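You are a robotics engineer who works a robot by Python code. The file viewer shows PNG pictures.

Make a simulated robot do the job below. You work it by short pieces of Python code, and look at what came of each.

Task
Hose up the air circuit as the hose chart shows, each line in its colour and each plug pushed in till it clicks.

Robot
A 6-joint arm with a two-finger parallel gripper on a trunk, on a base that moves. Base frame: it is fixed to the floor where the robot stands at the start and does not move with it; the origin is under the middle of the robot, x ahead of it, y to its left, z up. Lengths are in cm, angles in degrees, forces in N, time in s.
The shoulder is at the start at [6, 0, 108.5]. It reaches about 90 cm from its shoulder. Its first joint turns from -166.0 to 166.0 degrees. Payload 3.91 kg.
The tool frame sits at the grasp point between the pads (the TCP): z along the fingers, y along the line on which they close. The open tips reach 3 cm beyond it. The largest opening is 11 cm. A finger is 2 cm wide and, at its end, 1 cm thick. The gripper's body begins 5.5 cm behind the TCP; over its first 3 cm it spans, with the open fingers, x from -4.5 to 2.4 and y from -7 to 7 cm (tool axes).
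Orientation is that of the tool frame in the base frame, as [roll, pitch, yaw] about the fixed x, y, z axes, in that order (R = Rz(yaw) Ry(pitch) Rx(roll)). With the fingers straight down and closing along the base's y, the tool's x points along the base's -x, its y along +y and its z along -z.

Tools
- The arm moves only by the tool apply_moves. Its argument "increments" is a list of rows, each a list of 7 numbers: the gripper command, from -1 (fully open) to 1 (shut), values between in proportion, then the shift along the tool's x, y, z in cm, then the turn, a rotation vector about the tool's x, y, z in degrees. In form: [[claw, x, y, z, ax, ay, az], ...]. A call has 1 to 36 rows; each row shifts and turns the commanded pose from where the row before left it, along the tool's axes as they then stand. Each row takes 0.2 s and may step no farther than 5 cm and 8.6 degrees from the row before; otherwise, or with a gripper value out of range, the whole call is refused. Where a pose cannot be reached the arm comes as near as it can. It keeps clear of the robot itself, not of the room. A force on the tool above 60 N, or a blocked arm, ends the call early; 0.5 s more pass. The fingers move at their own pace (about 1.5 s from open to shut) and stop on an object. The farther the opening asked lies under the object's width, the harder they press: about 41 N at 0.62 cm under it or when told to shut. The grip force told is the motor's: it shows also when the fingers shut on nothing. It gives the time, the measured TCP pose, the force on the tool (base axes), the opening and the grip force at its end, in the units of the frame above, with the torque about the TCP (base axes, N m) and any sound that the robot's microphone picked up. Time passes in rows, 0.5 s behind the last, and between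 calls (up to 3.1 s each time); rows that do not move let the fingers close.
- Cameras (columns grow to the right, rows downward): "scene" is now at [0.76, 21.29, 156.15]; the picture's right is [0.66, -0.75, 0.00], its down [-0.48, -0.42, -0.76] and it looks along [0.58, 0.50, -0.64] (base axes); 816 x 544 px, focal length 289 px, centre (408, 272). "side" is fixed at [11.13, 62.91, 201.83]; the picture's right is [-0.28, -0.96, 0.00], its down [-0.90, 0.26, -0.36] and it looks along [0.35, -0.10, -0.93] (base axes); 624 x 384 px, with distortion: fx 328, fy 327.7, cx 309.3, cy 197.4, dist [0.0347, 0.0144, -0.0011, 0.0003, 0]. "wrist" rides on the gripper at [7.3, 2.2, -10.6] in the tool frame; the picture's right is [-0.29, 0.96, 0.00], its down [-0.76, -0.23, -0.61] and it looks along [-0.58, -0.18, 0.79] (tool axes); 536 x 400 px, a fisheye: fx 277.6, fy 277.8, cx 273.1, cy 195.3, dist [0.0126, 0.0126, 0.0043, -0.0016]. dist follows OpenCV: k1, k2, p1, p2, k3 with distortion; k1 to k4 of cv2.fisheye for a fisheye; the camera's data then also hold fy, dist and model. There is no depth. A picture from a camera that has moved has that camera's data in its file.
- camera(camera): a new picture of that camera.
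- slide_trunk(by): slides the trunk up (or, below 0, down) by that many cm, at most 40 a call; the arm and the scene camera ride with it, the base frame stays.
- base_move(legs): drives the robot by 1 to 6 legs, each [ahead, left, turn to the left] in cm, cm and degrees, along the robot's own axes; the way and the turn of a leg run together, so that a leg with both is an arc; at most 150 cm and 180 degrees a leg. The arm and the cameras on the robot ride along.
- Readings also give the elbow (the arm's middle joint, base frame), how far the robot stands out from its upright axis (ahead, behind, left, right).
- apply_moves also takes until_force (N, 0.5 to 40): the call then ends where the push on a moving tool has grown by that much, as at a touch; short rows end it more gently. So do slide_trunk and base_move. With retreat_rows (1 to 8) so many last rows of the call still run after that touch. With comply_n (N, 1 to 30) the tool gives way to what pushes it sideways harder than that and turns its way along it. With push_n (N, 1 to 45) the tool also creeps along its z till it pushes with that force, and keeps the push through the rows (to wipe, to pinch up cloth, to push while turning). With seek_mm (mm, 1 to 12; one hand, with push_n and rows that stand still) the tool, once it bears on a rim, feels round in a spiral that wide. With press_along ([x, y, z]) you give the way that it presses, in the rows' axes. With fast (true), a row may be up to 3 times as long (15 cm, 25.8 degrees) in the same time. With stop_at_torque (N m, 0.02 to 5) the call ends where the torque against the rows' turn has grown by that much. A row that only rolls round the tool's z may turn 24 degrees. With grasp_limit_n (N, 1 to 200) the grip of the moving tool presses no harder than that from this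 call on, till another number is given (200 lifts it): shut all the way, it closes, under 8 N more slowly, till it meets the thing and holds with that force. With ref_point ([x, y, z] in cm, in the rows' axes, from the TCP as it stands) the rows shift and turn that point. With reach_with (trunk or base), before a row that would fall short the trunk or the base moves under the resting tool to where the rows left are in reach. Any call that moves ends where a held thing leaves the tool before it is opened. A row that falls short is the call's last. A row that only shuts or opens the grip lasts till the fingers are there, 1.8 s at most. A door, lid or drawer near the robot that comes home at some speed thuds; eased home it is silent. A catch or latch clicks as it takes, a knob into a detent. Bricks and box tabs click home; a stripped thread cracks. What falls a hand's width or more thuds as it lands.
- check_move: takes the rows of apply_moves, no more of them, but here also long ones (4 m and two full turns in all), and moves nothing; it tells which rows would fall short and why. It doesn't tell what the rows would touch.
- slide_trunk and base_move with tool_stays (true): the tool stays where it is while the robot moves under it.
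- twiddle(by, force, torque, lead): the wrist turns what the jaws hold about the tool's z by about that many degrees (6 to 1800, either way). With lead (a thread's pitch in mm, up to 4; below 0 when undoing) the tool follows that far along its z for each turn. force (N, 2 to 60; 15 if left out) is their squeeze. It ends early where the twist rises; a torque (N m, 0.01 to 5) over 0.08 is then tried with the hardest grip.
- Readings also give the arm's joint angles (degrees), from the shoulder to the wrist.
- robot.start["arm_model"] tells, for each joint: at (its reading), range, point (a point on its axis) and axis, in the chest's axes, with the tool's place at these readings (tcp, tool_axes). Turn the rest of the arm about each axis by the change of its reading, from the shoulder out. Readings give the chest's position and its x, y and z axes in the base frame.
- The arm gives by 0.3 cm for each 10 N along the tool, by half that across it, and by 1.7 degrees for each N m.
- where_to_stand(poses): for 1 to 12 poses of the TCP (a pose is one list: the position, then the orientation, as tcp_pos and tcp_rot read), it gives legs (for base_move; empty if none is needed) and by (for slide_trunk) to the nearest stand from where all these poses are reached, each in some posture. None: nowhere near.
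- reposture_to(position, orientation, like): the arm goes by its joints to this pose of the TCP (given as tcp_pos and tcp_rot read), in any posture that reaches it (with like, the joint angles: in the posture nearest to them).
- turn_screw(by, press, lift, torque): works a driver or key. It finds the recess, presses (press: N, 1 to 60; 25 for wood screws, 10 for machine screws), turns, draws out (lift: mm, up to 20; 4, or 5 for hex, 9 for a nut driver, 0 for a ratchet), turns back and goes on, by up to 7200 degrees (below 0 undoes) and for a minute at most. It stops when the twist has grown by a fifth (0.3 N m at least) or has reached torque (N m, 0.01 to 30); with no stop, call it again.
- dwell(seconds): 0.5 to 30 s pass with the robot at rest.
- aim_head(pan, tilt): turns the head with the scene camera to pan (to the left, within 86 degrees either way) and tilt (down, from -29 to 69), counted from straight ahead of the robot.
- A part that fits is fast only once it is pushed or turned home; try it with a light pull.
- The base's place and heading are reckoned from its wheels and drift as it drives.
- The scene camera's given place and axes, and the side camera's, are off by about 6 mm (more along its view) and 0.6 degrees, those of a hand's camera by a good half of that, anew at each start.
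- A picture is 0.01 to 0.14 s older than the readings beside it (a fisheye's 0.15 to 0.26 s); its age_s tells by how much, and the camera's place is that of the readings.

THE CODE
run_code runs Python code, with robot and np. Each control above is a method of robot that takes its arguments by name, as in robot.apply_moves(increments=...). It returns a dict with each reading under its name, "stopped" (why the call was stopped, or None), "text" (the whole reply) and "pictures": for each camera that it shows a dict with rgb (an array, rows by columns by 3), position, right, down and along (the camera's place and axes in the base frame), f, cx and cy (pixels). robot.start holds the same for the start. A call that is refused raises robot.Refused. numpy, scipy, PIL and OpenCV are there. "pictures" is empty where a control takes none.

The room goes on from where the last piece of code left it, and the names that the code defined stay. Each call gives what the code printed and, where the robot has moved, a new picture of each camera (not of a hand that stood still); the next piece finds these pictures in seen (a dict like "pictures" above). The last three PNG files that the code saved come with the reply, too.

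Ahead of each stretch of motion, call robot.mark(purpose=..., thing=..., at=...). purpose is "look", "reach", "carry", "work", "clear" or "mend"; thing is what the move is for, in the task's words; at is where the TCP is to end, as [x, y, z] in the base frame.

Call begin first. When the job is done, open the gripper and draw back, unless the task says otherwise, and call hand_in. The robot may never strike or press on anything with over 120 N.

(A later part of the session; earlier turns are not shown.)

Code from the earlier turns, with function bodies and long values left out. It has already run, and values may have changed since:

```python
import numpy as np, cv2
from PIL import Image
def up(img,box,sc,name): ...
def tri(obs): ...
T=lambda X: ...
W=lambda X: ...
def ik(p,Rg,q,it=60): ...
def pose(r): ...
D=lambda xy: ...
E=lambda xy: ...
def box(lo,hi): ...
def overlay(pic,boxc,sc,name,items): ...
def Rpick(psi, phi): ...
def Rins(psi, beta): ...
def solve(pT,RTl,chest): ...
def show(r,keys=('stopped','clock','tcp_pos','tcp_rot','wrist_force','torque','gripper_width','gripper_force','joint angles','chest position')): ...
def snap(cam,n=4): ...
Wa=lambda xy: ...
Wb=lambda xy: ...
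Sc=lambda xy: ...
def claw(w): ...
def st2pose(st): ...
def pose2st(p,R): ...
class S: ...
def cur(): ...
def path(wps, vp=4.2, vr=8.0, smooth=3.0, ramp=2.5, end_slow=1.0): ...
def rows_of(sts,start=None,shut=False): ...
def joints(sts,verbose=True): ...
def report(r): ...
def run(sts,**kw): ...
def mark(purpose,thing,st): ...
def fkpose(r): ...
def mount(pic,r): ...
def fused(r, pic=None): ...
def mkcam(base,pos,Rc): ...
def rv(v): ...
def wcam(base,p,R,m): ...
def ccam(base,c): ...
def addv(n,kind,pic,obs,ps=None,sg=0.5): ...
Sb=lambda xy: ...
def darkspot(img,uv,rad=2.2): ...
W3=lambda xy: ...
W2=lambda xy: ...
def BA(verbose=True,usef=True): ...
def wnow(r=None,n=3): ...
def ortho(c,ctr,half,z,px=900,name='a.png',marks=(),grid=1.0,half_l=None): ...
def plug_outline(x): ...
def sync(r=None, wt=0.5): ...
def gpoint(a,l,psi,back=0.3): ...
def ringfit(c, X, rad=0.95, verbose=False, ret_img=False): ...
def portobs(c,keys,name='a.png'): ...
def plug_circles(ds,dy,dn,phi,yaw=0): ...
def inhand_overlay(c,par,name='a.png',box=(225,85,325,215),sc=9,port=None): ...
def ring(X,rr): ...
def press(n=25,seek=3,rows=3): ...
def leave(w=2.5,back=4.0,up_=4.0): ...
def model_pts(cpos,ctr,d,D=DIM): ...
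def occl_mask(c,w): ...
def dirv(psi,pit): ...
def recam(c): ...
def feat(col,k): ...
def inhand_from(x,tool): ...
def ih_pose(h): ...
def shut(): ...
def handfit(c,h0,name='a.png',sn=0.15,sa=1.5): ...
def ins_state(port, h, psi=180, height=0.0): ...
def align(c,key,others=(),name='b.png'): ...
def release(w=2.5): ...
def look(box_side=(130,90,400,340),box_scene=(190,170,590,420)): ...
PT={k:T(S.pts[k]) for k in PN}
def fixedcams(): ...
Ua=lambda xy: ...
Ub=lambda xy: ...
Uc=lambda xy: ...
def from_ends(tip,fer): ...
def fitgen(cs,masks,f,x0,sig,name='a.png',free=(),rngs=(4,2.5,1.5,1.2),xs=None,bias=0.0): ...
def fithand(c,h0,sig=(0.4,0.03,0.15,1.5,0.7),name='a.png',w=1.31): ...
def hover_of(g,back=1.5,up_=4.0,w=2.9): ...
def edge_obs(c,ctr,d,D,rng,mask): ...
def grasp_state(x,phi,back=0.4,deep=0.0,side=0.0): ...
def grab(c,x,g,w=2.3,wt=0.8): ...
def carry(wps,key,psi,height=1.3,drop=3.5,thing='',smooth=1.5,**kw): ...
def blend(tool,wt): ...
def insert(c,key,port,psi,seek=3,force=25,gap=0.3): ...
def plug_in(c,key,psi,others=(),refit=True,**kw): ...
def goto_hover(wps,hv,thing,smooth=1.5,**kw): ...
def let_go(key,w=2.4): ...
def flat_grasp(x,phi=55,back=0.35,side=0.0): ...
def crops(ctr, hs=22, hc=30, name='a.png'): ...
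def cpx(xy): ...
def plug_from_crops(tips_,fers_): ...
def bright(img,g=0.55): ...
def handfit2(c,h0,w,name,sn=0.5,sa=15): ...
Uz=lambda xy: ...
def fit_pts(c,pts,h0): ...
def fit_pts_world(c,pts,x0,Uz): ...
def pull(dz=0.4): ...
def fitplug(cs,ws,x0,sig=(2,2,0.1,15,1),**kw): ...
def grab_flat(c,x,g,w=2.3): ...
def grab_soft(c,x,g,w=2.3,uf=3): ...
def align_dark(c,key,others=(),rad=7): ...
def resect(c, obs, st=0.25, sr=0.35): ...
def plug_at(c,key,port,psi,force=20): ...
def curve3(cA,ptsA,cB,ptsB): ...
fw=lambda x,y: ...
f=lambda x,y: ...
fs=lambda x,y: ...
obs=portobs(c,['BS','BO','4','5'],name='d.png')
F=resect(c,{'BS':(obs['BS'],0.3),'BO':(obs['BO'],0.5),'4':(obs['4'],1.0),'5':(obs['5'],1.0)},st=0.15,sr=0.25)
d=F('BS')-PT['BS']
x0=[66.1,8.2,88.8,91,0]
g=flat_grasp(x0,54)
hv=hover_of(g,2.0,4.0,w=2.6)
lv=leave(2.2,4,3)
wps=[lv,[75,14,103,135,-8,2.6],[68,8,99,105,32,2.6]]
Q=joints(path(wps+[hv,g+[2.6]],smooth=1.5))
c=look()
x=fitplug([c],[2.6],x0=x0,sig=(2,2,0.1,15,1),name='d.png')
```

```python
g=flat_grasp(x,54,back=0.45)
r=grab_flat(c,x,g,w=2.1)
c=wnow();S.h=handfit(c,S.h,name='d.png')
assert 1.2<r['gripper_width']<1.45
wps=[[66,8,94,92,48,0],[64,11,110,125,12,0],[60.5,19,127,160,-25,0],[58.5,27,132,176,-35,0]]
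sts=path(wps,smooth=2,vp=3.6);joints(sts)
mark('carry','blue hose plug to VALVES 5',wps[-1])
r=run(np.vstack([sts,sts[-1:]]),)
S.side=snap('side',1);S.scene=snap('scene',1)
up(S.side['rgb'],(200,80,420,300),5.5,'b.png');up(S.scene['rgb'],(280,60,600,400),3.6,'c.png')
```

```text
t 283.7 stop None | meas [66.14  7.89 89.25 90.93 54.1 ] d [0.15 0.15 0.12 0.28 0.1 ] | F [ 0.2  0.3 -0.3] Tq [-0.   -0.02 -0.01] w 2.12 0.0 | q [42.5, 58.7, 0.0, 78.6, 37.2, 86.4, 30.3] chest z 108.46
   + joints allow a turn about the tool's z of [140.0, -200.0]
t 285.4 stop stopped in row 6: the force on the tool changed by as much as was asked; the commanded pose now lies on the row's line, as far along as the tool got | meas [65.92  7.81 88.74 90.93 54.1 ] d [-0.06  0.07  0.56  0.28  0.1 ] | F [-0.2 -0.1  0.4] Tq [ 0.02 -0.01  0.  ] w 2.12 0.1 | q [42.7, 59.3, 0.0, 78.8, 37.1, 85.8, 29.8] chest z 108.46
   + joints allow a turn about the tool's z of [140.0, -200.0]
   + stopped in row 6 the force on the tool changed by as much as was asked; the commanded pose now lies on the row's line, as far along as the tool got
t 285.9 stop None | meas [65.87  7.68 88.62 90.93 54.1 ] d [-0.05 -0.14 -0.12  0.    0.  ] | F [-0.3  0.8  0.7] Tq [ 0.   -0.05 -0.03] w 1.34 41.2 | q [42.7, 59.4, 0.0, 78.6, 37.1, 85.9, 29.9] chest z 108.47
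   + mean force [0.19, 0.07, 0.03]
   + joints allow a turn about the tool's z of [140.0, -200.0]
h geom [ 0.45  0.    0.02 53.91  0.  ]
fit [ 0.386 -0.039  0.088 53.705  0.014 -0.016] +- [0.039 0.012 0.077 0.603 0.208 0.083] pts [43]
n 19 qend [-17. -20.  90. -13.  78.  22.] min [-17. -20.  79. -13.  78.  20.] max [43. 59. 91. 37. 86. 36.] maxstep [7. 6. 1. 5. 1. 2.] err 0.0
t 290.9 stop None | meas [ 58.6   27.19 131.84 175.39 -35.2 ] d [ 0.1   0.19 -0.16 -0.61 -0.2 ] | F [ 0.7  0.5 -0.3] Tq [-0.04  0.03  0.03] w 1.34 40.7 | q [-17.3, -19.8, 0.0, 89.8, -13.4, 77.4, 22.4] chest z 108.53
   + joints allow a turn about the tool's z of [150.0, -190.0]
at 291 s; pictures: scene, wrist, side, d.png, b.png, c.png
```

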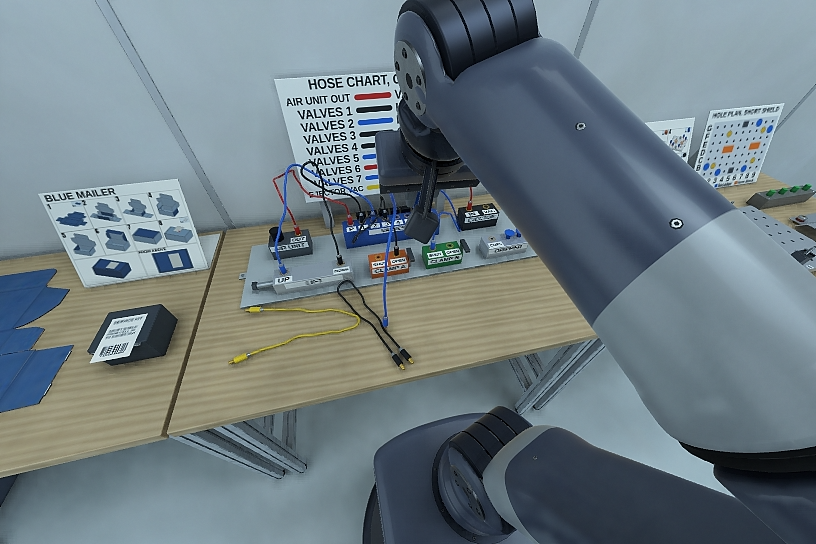

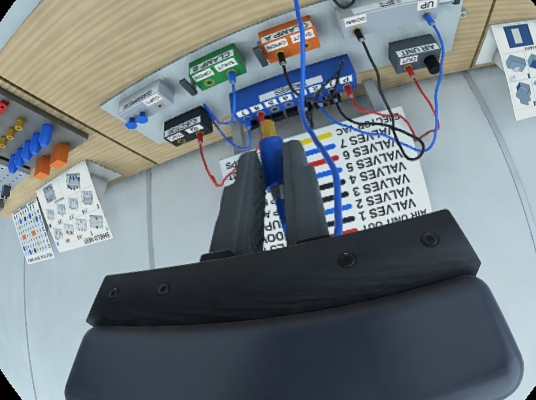

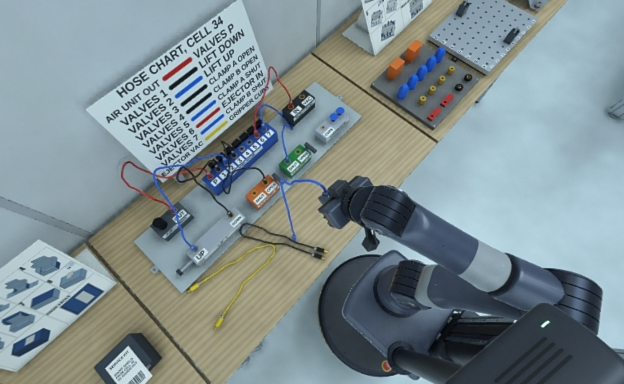

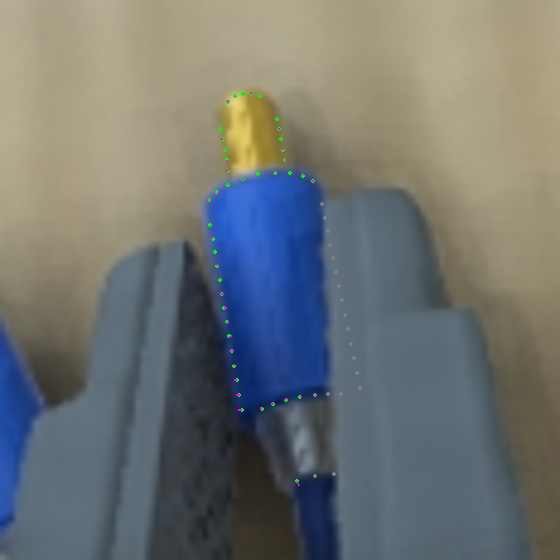

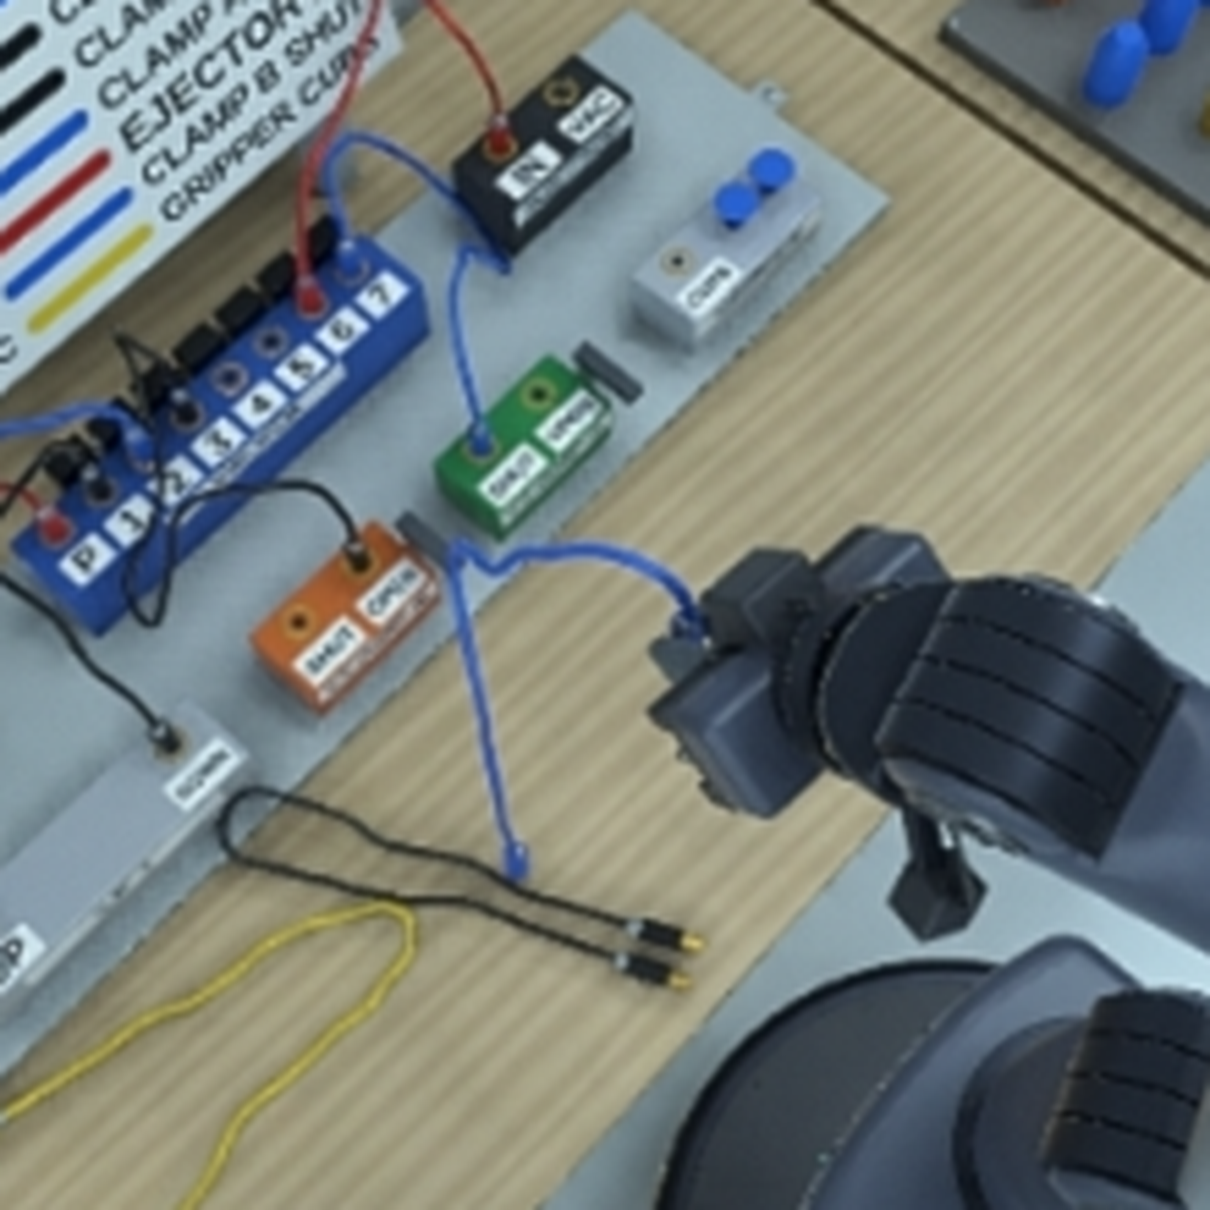

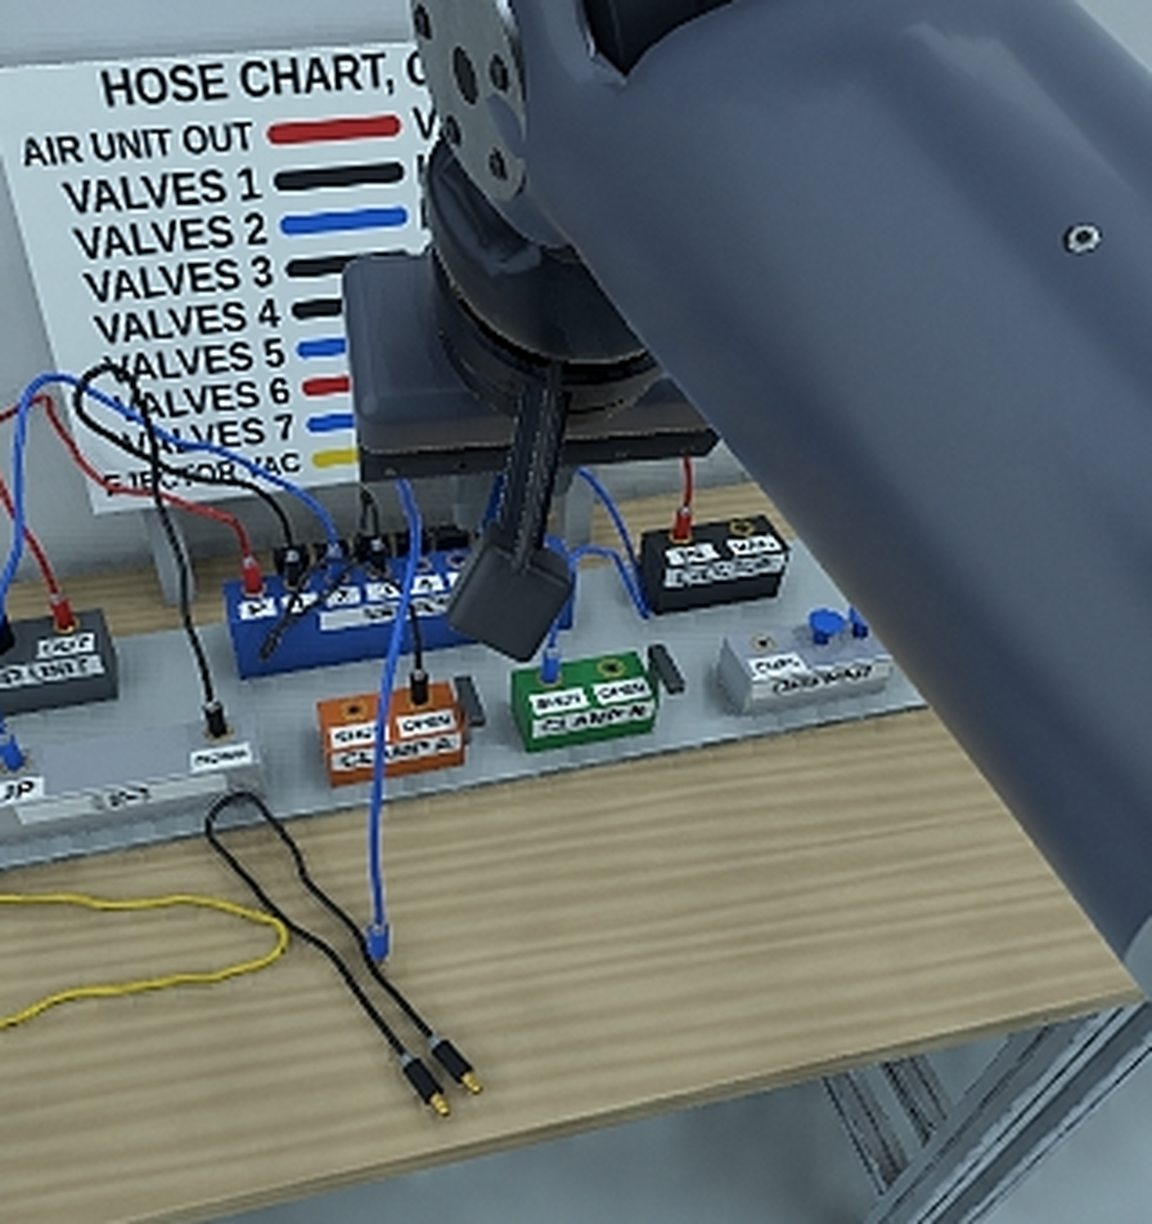

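```python
ims=[]
for i in range(2):
    S.side=snap('side',1);S.scene=snap('scene',1)
    ims.append(np.hstack([np.array(Image.fromarray(S.side['rgb']).crop((260,165,340,255)).resize((640,720),Image.LANCZOS)),np.array(Image.fromarray(S.scene['rgb']).crop((340,170,450,350)).resize((440,720),Image.LANCZOS))]))
    print(S.side['reading']['clock'])
Image.fromarray(np.vstack(ims)).save('a.png')
c=wnow(n=1);up(c['rgb'],(150,0,450,260),4,'b.png')
```

```text
Traceback (most recent call last):
  File "code111", line 5, in <module>
    print(S.side['reading']['clock'])
          ~~~~~~~~~~~~~~~~~^^^^^^^^^
KeyError: 'clock'
at 291 s; pictures: none, as the robot has not moved
```

```python
ims=[]
for i in range(2):
    S.side=snap('side',1);S.scene=snap('scene',1)
    ims.append(np.hstack([np.array(Image.fromarray(S.side['rgb']).crop((260,165,340,255)).resize((640,720),Image.LANCZOS)),np.array(Image.fromarray(S.scene['rgb']).crop((340,170,450,350)).resize((440,720),Image.LANCZOS))]))
Image.fromarray(np.vstack(ims)).save('a.png')
c=wnow(n=1);up(c['rgb'],(150,0,450,260),4,'b.png')
```

```text
at 291 s; pictures: a.png, b.png
```

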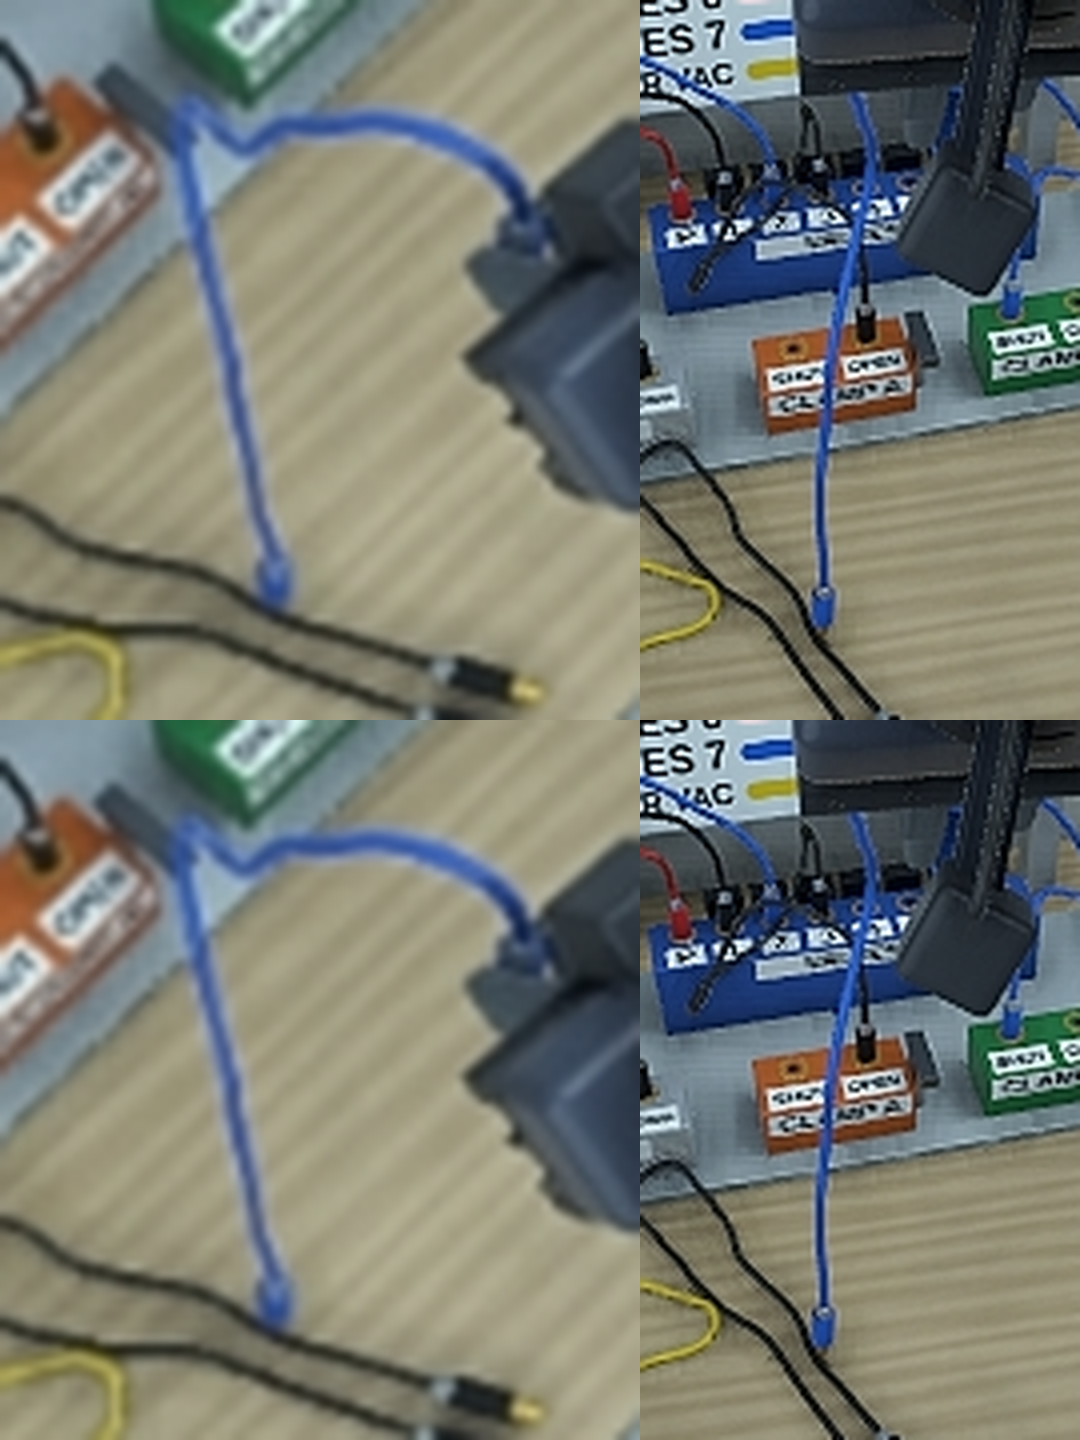

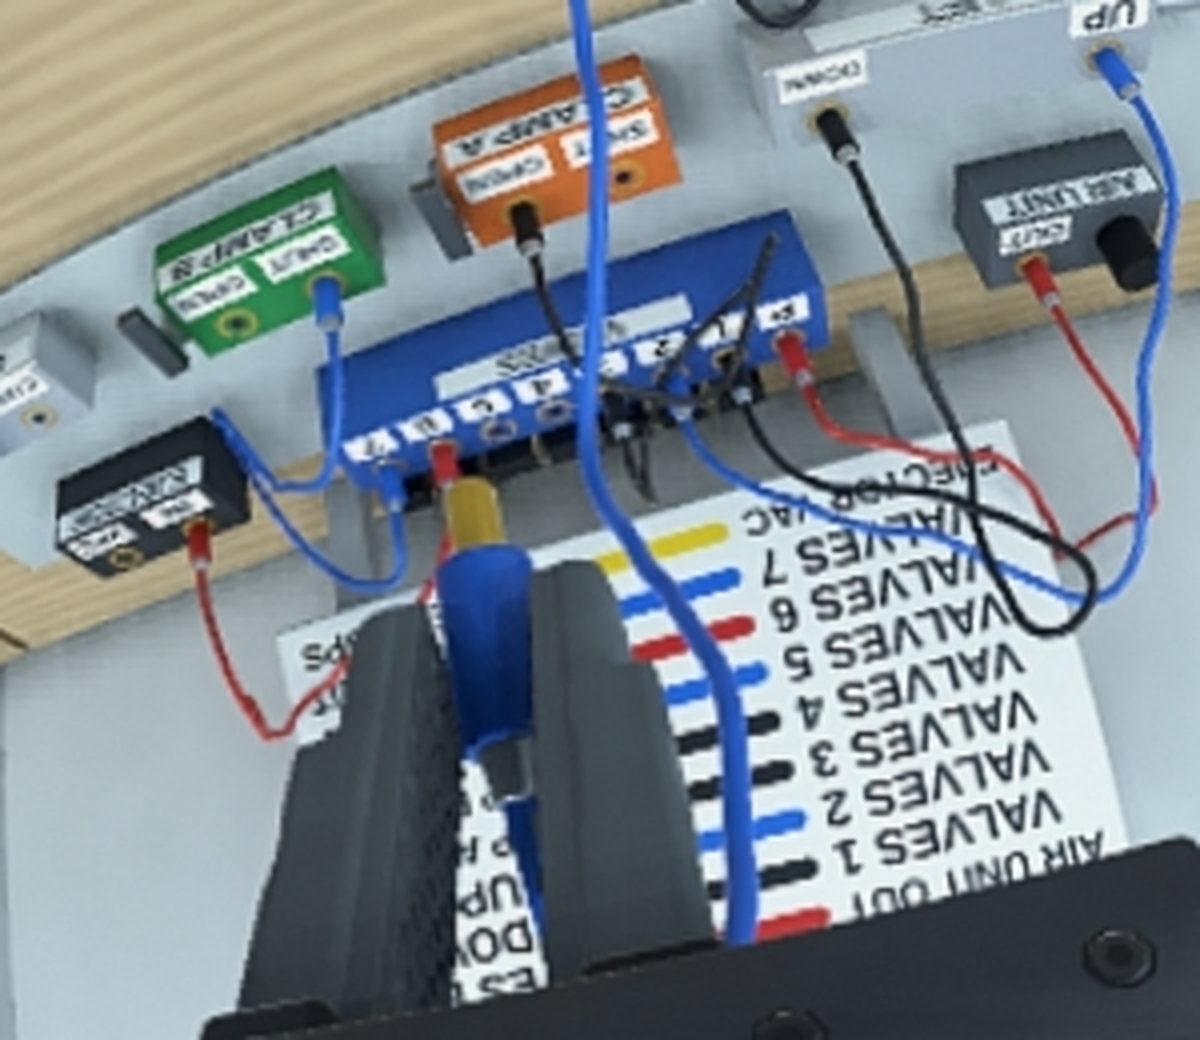

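```python
sd,sc=fixedcams()
f=lambda x,y:(260+x/8-.5,165+y/8-.5);fs=lambda x,y:(340+x/4-.5,170+y/4-.5)
X,e=tri([(sd,f(274,565)),(sc,fs(824-640,592))]);print('fer',T(X).round(1),e)
sp=[f(*q) for q in [(530,215),(490,165),(440,135),(380,122),(290,125),(245,148),(190,105),(183,150),(200,250),(235,370),(262,510),(274,565)]]
wp=[(150+q[0]/4-.5,q[1]/4-.5) for q in [(742,930),(735,750),(712,660),(660,585),(605,510),(588,420),(595,250),(597,120),(578,5)]]
_=curve3(c,wp,sd,sp)
```

```text
fer [65.8 32.6 92.2] [0.04432797998554706, 0.04432797998554378]
[ 66.  29. 135.] 3.3
[ 67.   29.6 131.2] 0.1
[ 70.1  29.5 127.8] 0.1
[ 71.3  28.6 124.9] 0.1
[ 72.7  27.5 121.4] 0.1
[ 73.2  27.6 117.7] 0.1
[ 70.8  29.5 113.3] 0.1
[ 68.2  30.9 110.4] 0.2
[ 67.1  31.7 105.5] 0.1
at 291 s; pictures: none, as the robot has not moved
```

```python
wps=[[55.5,24.5,134.5,150,-35],[54,23,133.5,132,-35],[60,25,122,135,-35],[74,24,114.5,150,-35],[86,22,110,170,-36],[97,19.7,106.5,182,-36]]
hv=ins_state(PT['5'],S.h,184,1.3)
sts=path([w+[0] for w in wps]+[hv+[0]],smooth=1.8,vp=3.4,vr=6);joints(sts)
print(robot.check_move(increments=rows_of(sts[:36])[0])['text'][:400])
```

```text
n 27 qend [  6.  55.  52.   8.  37. -13.] min [-31. -20.  52. -35.  35. -13.] max [  6.  55. 100.   8. 100.  76.] maxstep [ 4.  5.  7.  6.  7. 11.] err 0.01
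every row is in reach
at 291 s; pictures: scene, wrist, side
```

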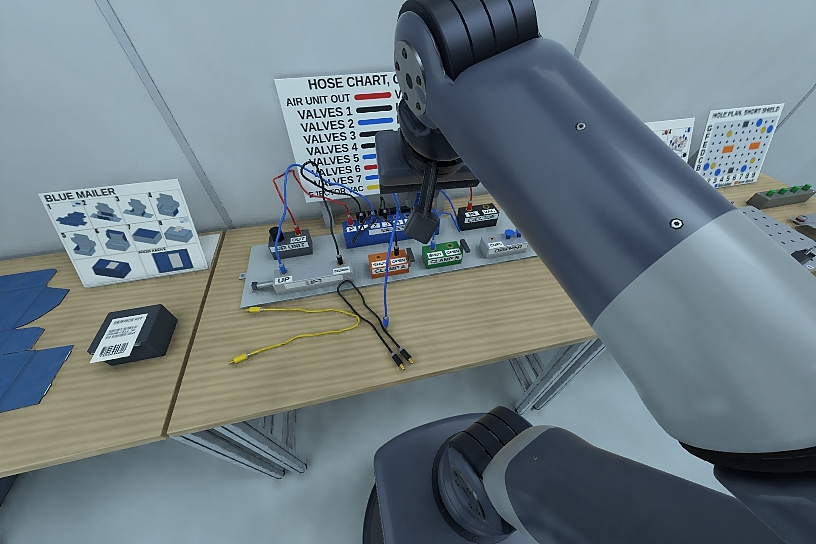

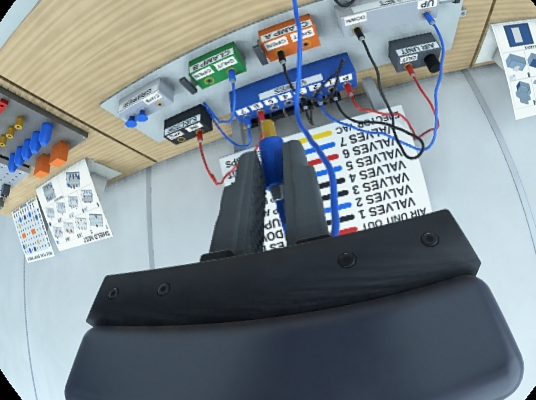

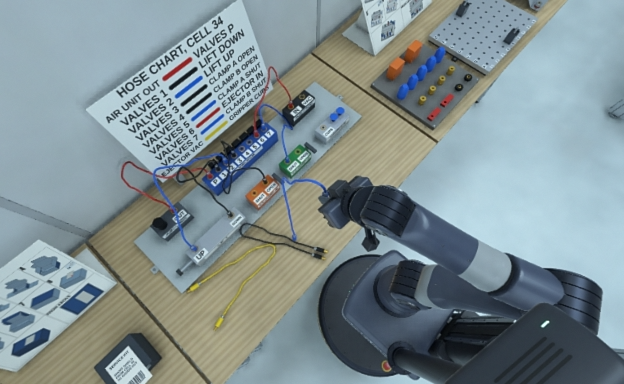

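```python
sts=path([w+[0] for w in wps[:4]],smooth=1.5,vp=3.2,vr=6)
mark('carry','blue hose plug to VALVES 5',hv)
r=run(np.vstack([sts,sts[-1:]]))
c=look()
```

```text
t 295.9 stop None | meas [ 74.08  24.08 114.54 149.54 -35.  ] d [ 0.08  0.08  0.04 -0.46 -0.  ] | F [0.4 0.2 0.2] Tq [-0.01  0.02  0.02] w 1.34 41.2 | q [-12.7, 9.8, 0.0, 95.5, -30.8, 52.6, 58.7] chest z 108.53
   + joints allow a turn about the tool's z of [110.0, -230.0]
at 296 s; pictures: scene, wrist, side, a.png, b.png, c.png
```

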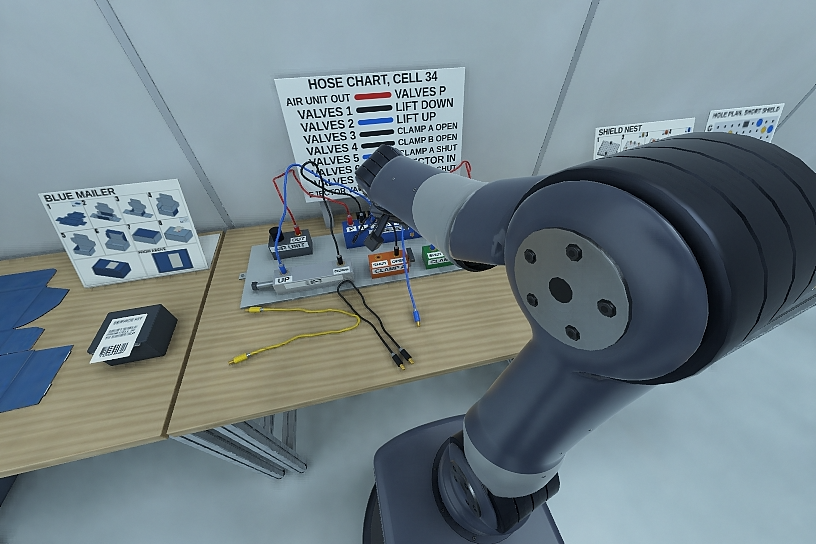

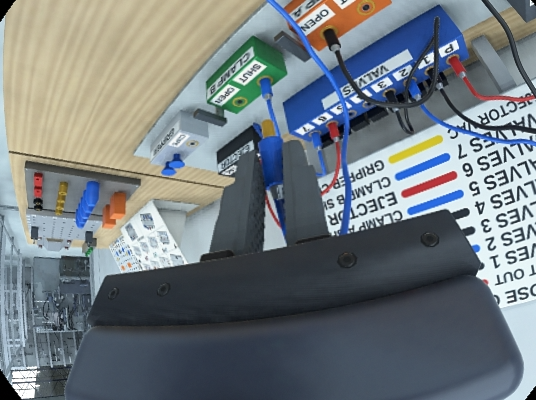

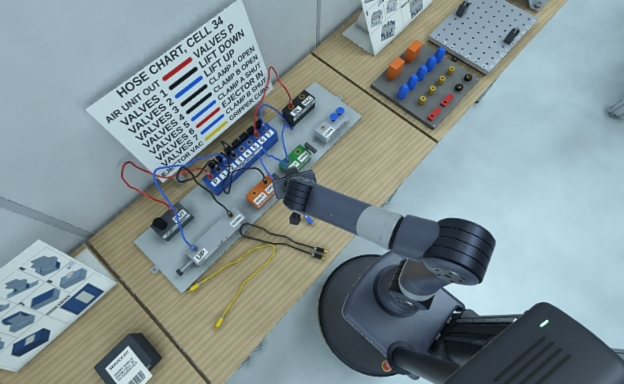

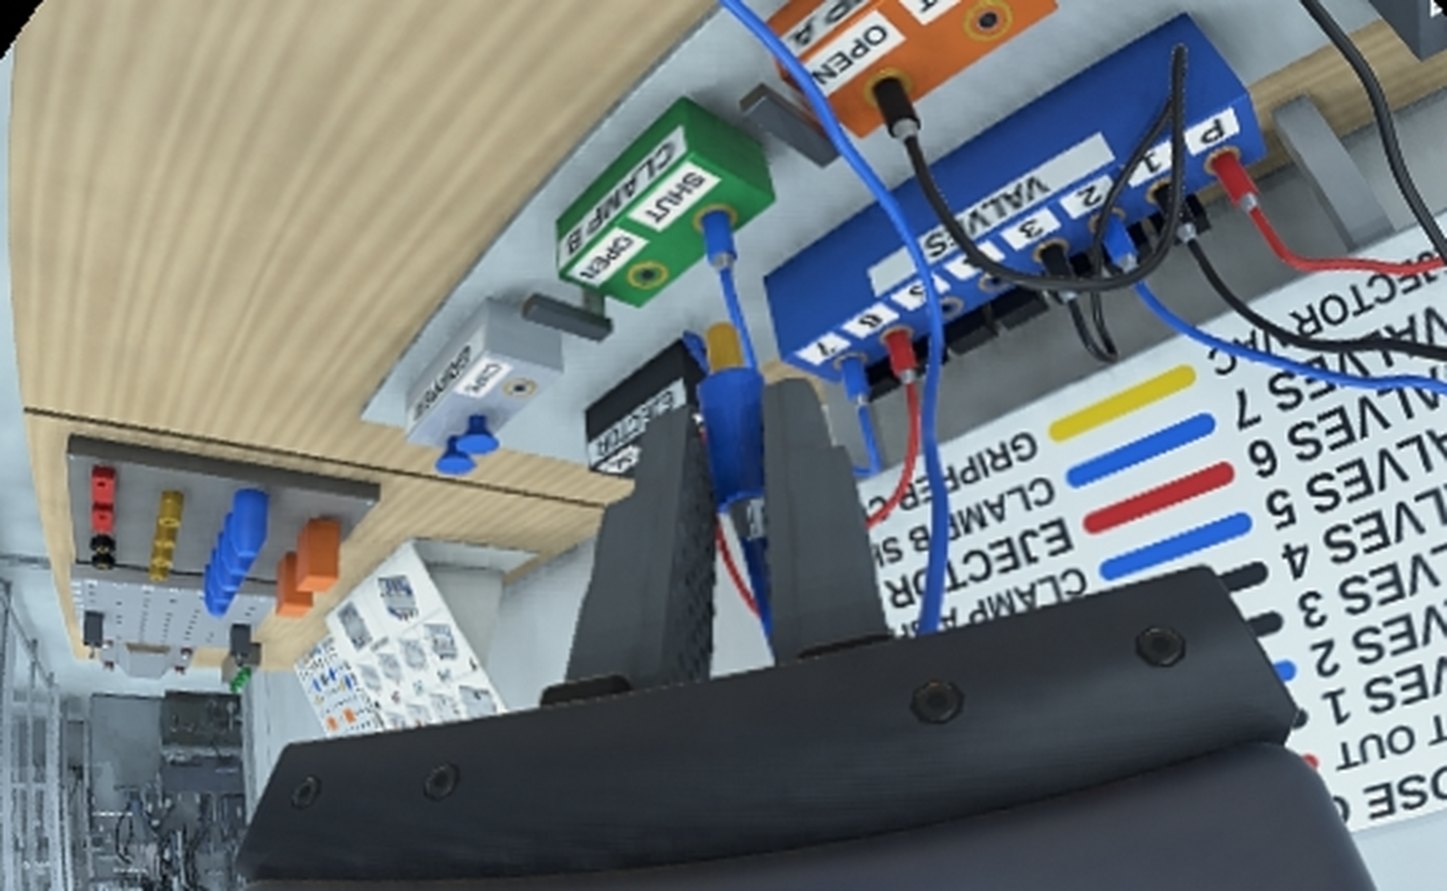

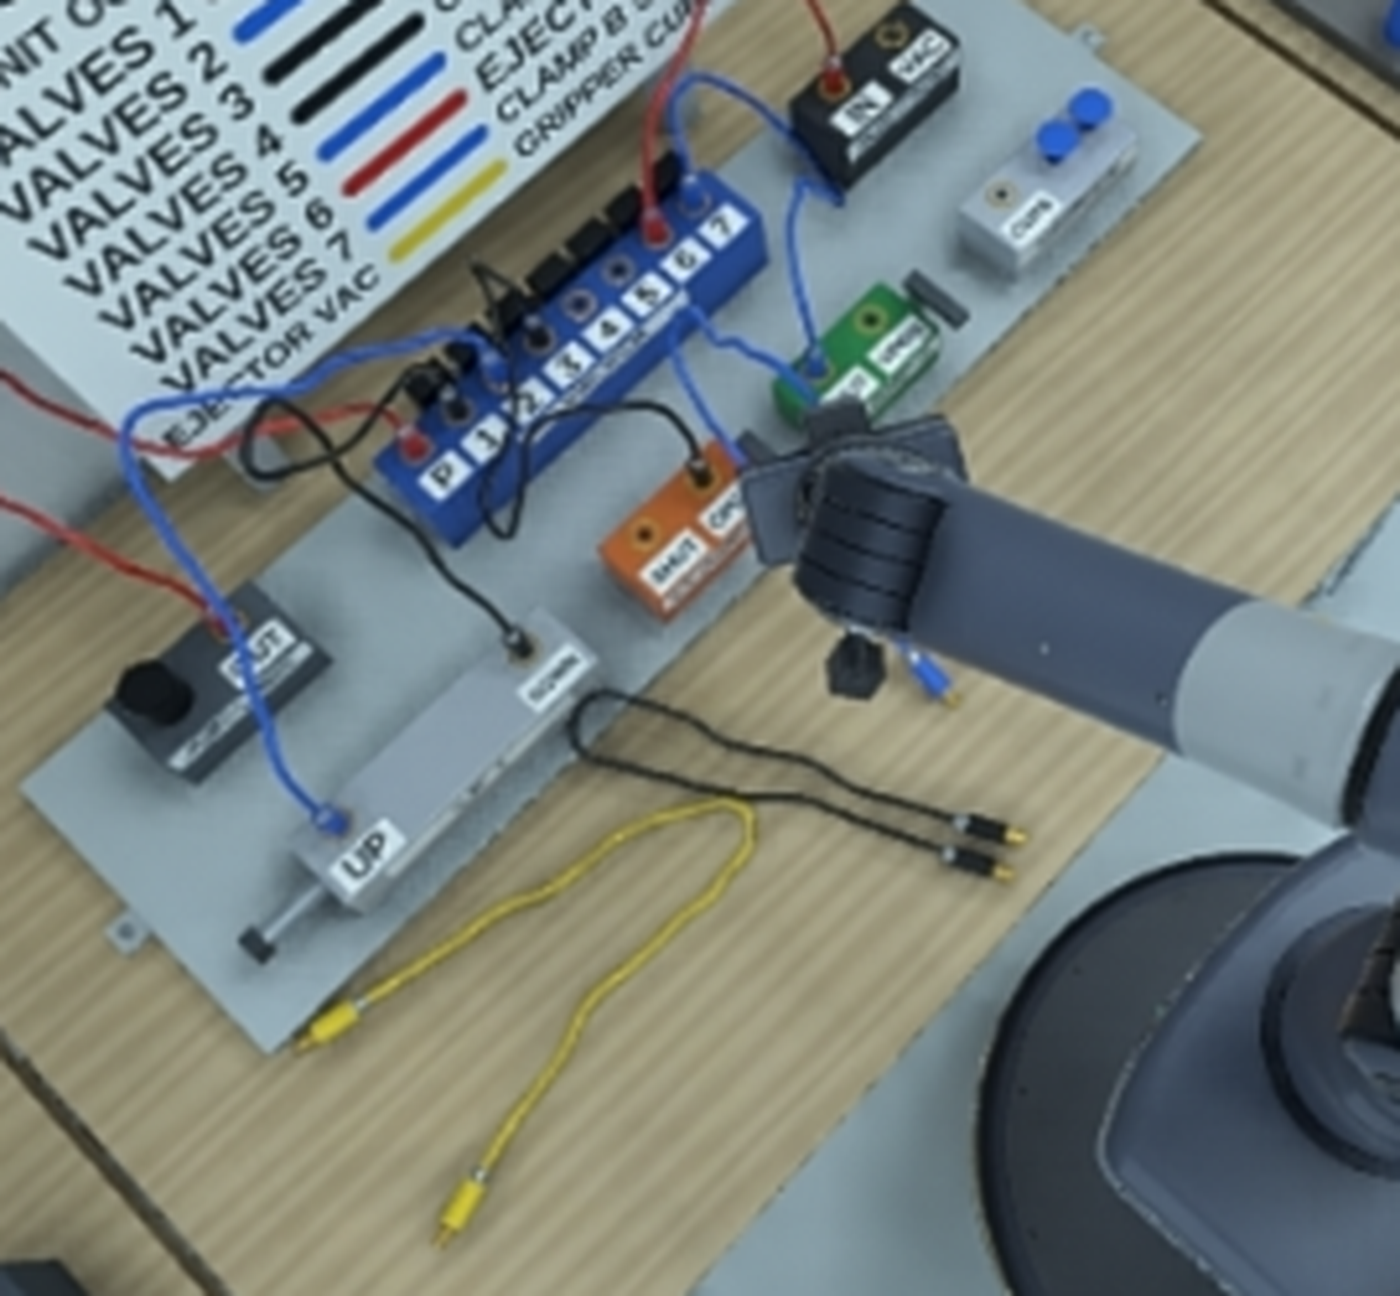

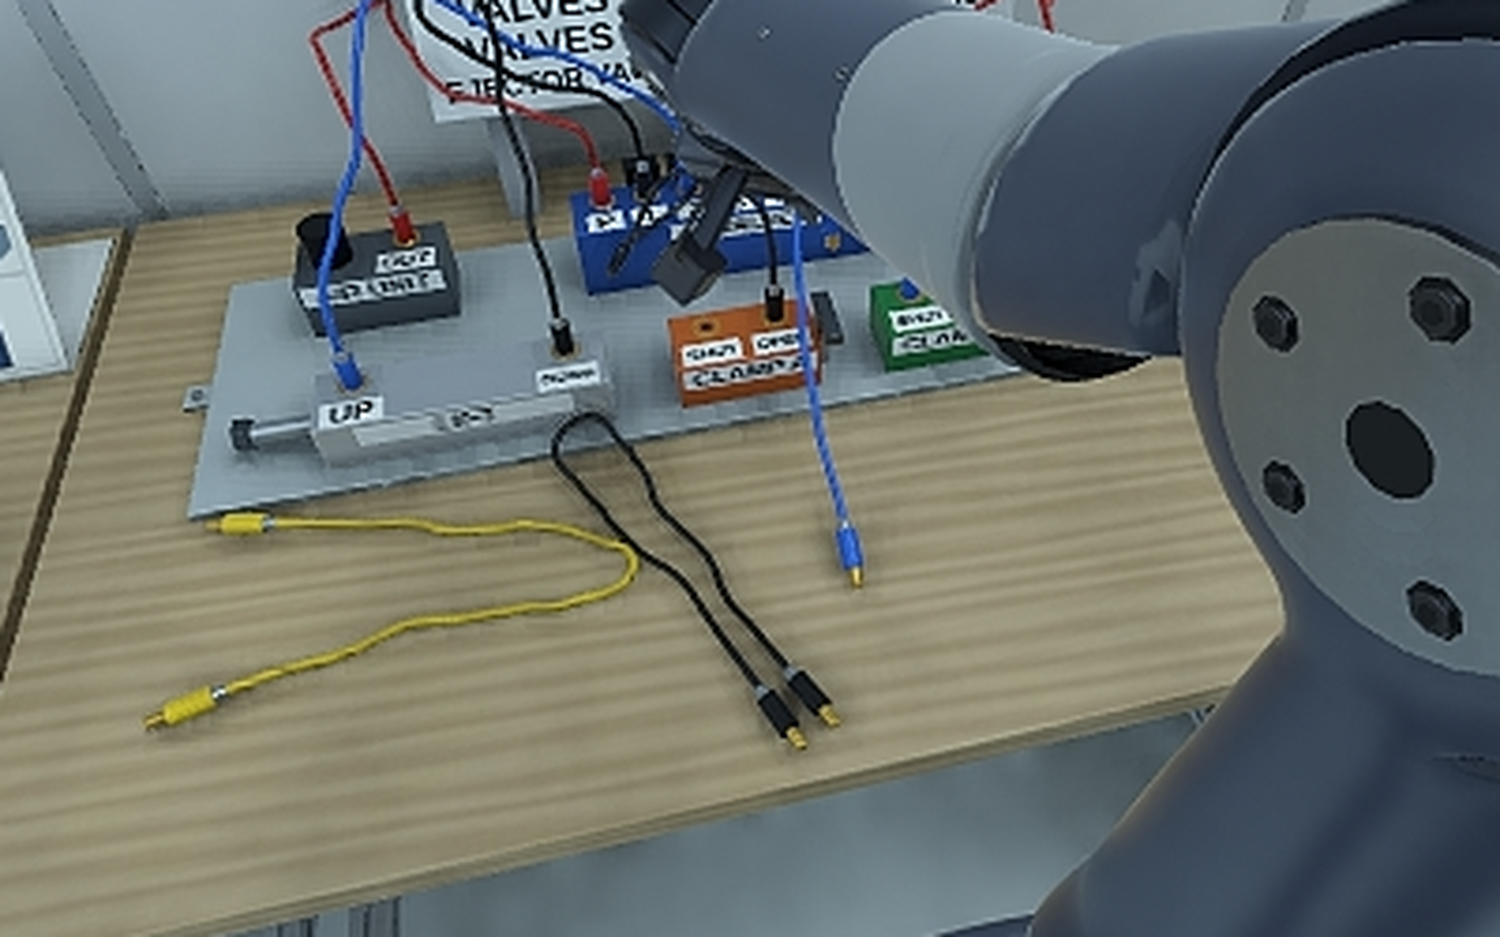

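```python
r=carry([[84,20.5,112,174,-36],[96,18.6,107,190,-36]],'5',190,drop=2.5,thing='blue hose plug',smooth=1.8,vp=3.4,vr=7)
c=look()
```

```text
n 12 qend [  7.  56.  51.  15.  39. -24.] min [-13.  10.  51. -31.  36. -24.] max [ 8. 56. 96. 15. 53. 59.] maxstep [ 4.  6.  7.  9.  5. 16.] err 0.01
t 298.7 stop None | meas [102.07  18.87 100.64 189.61 -36.2 ] d [ 0.35 -0.16 -0.06 -0.39  0.1 ] | F [ 0.   0.2 -0.1] Tq [ 0.02 -0.    0.01] w 1.34 40.7 | q [7.1, 55.9, 0.0, 50.5, 13.9, 39.1, -23.3] chest z 108.44
   + joints allow a turn about the tool's z of [190.0, -150.0]
at 299 s; pictures: scene, wrist, side, a.png, b.png, c.png
```

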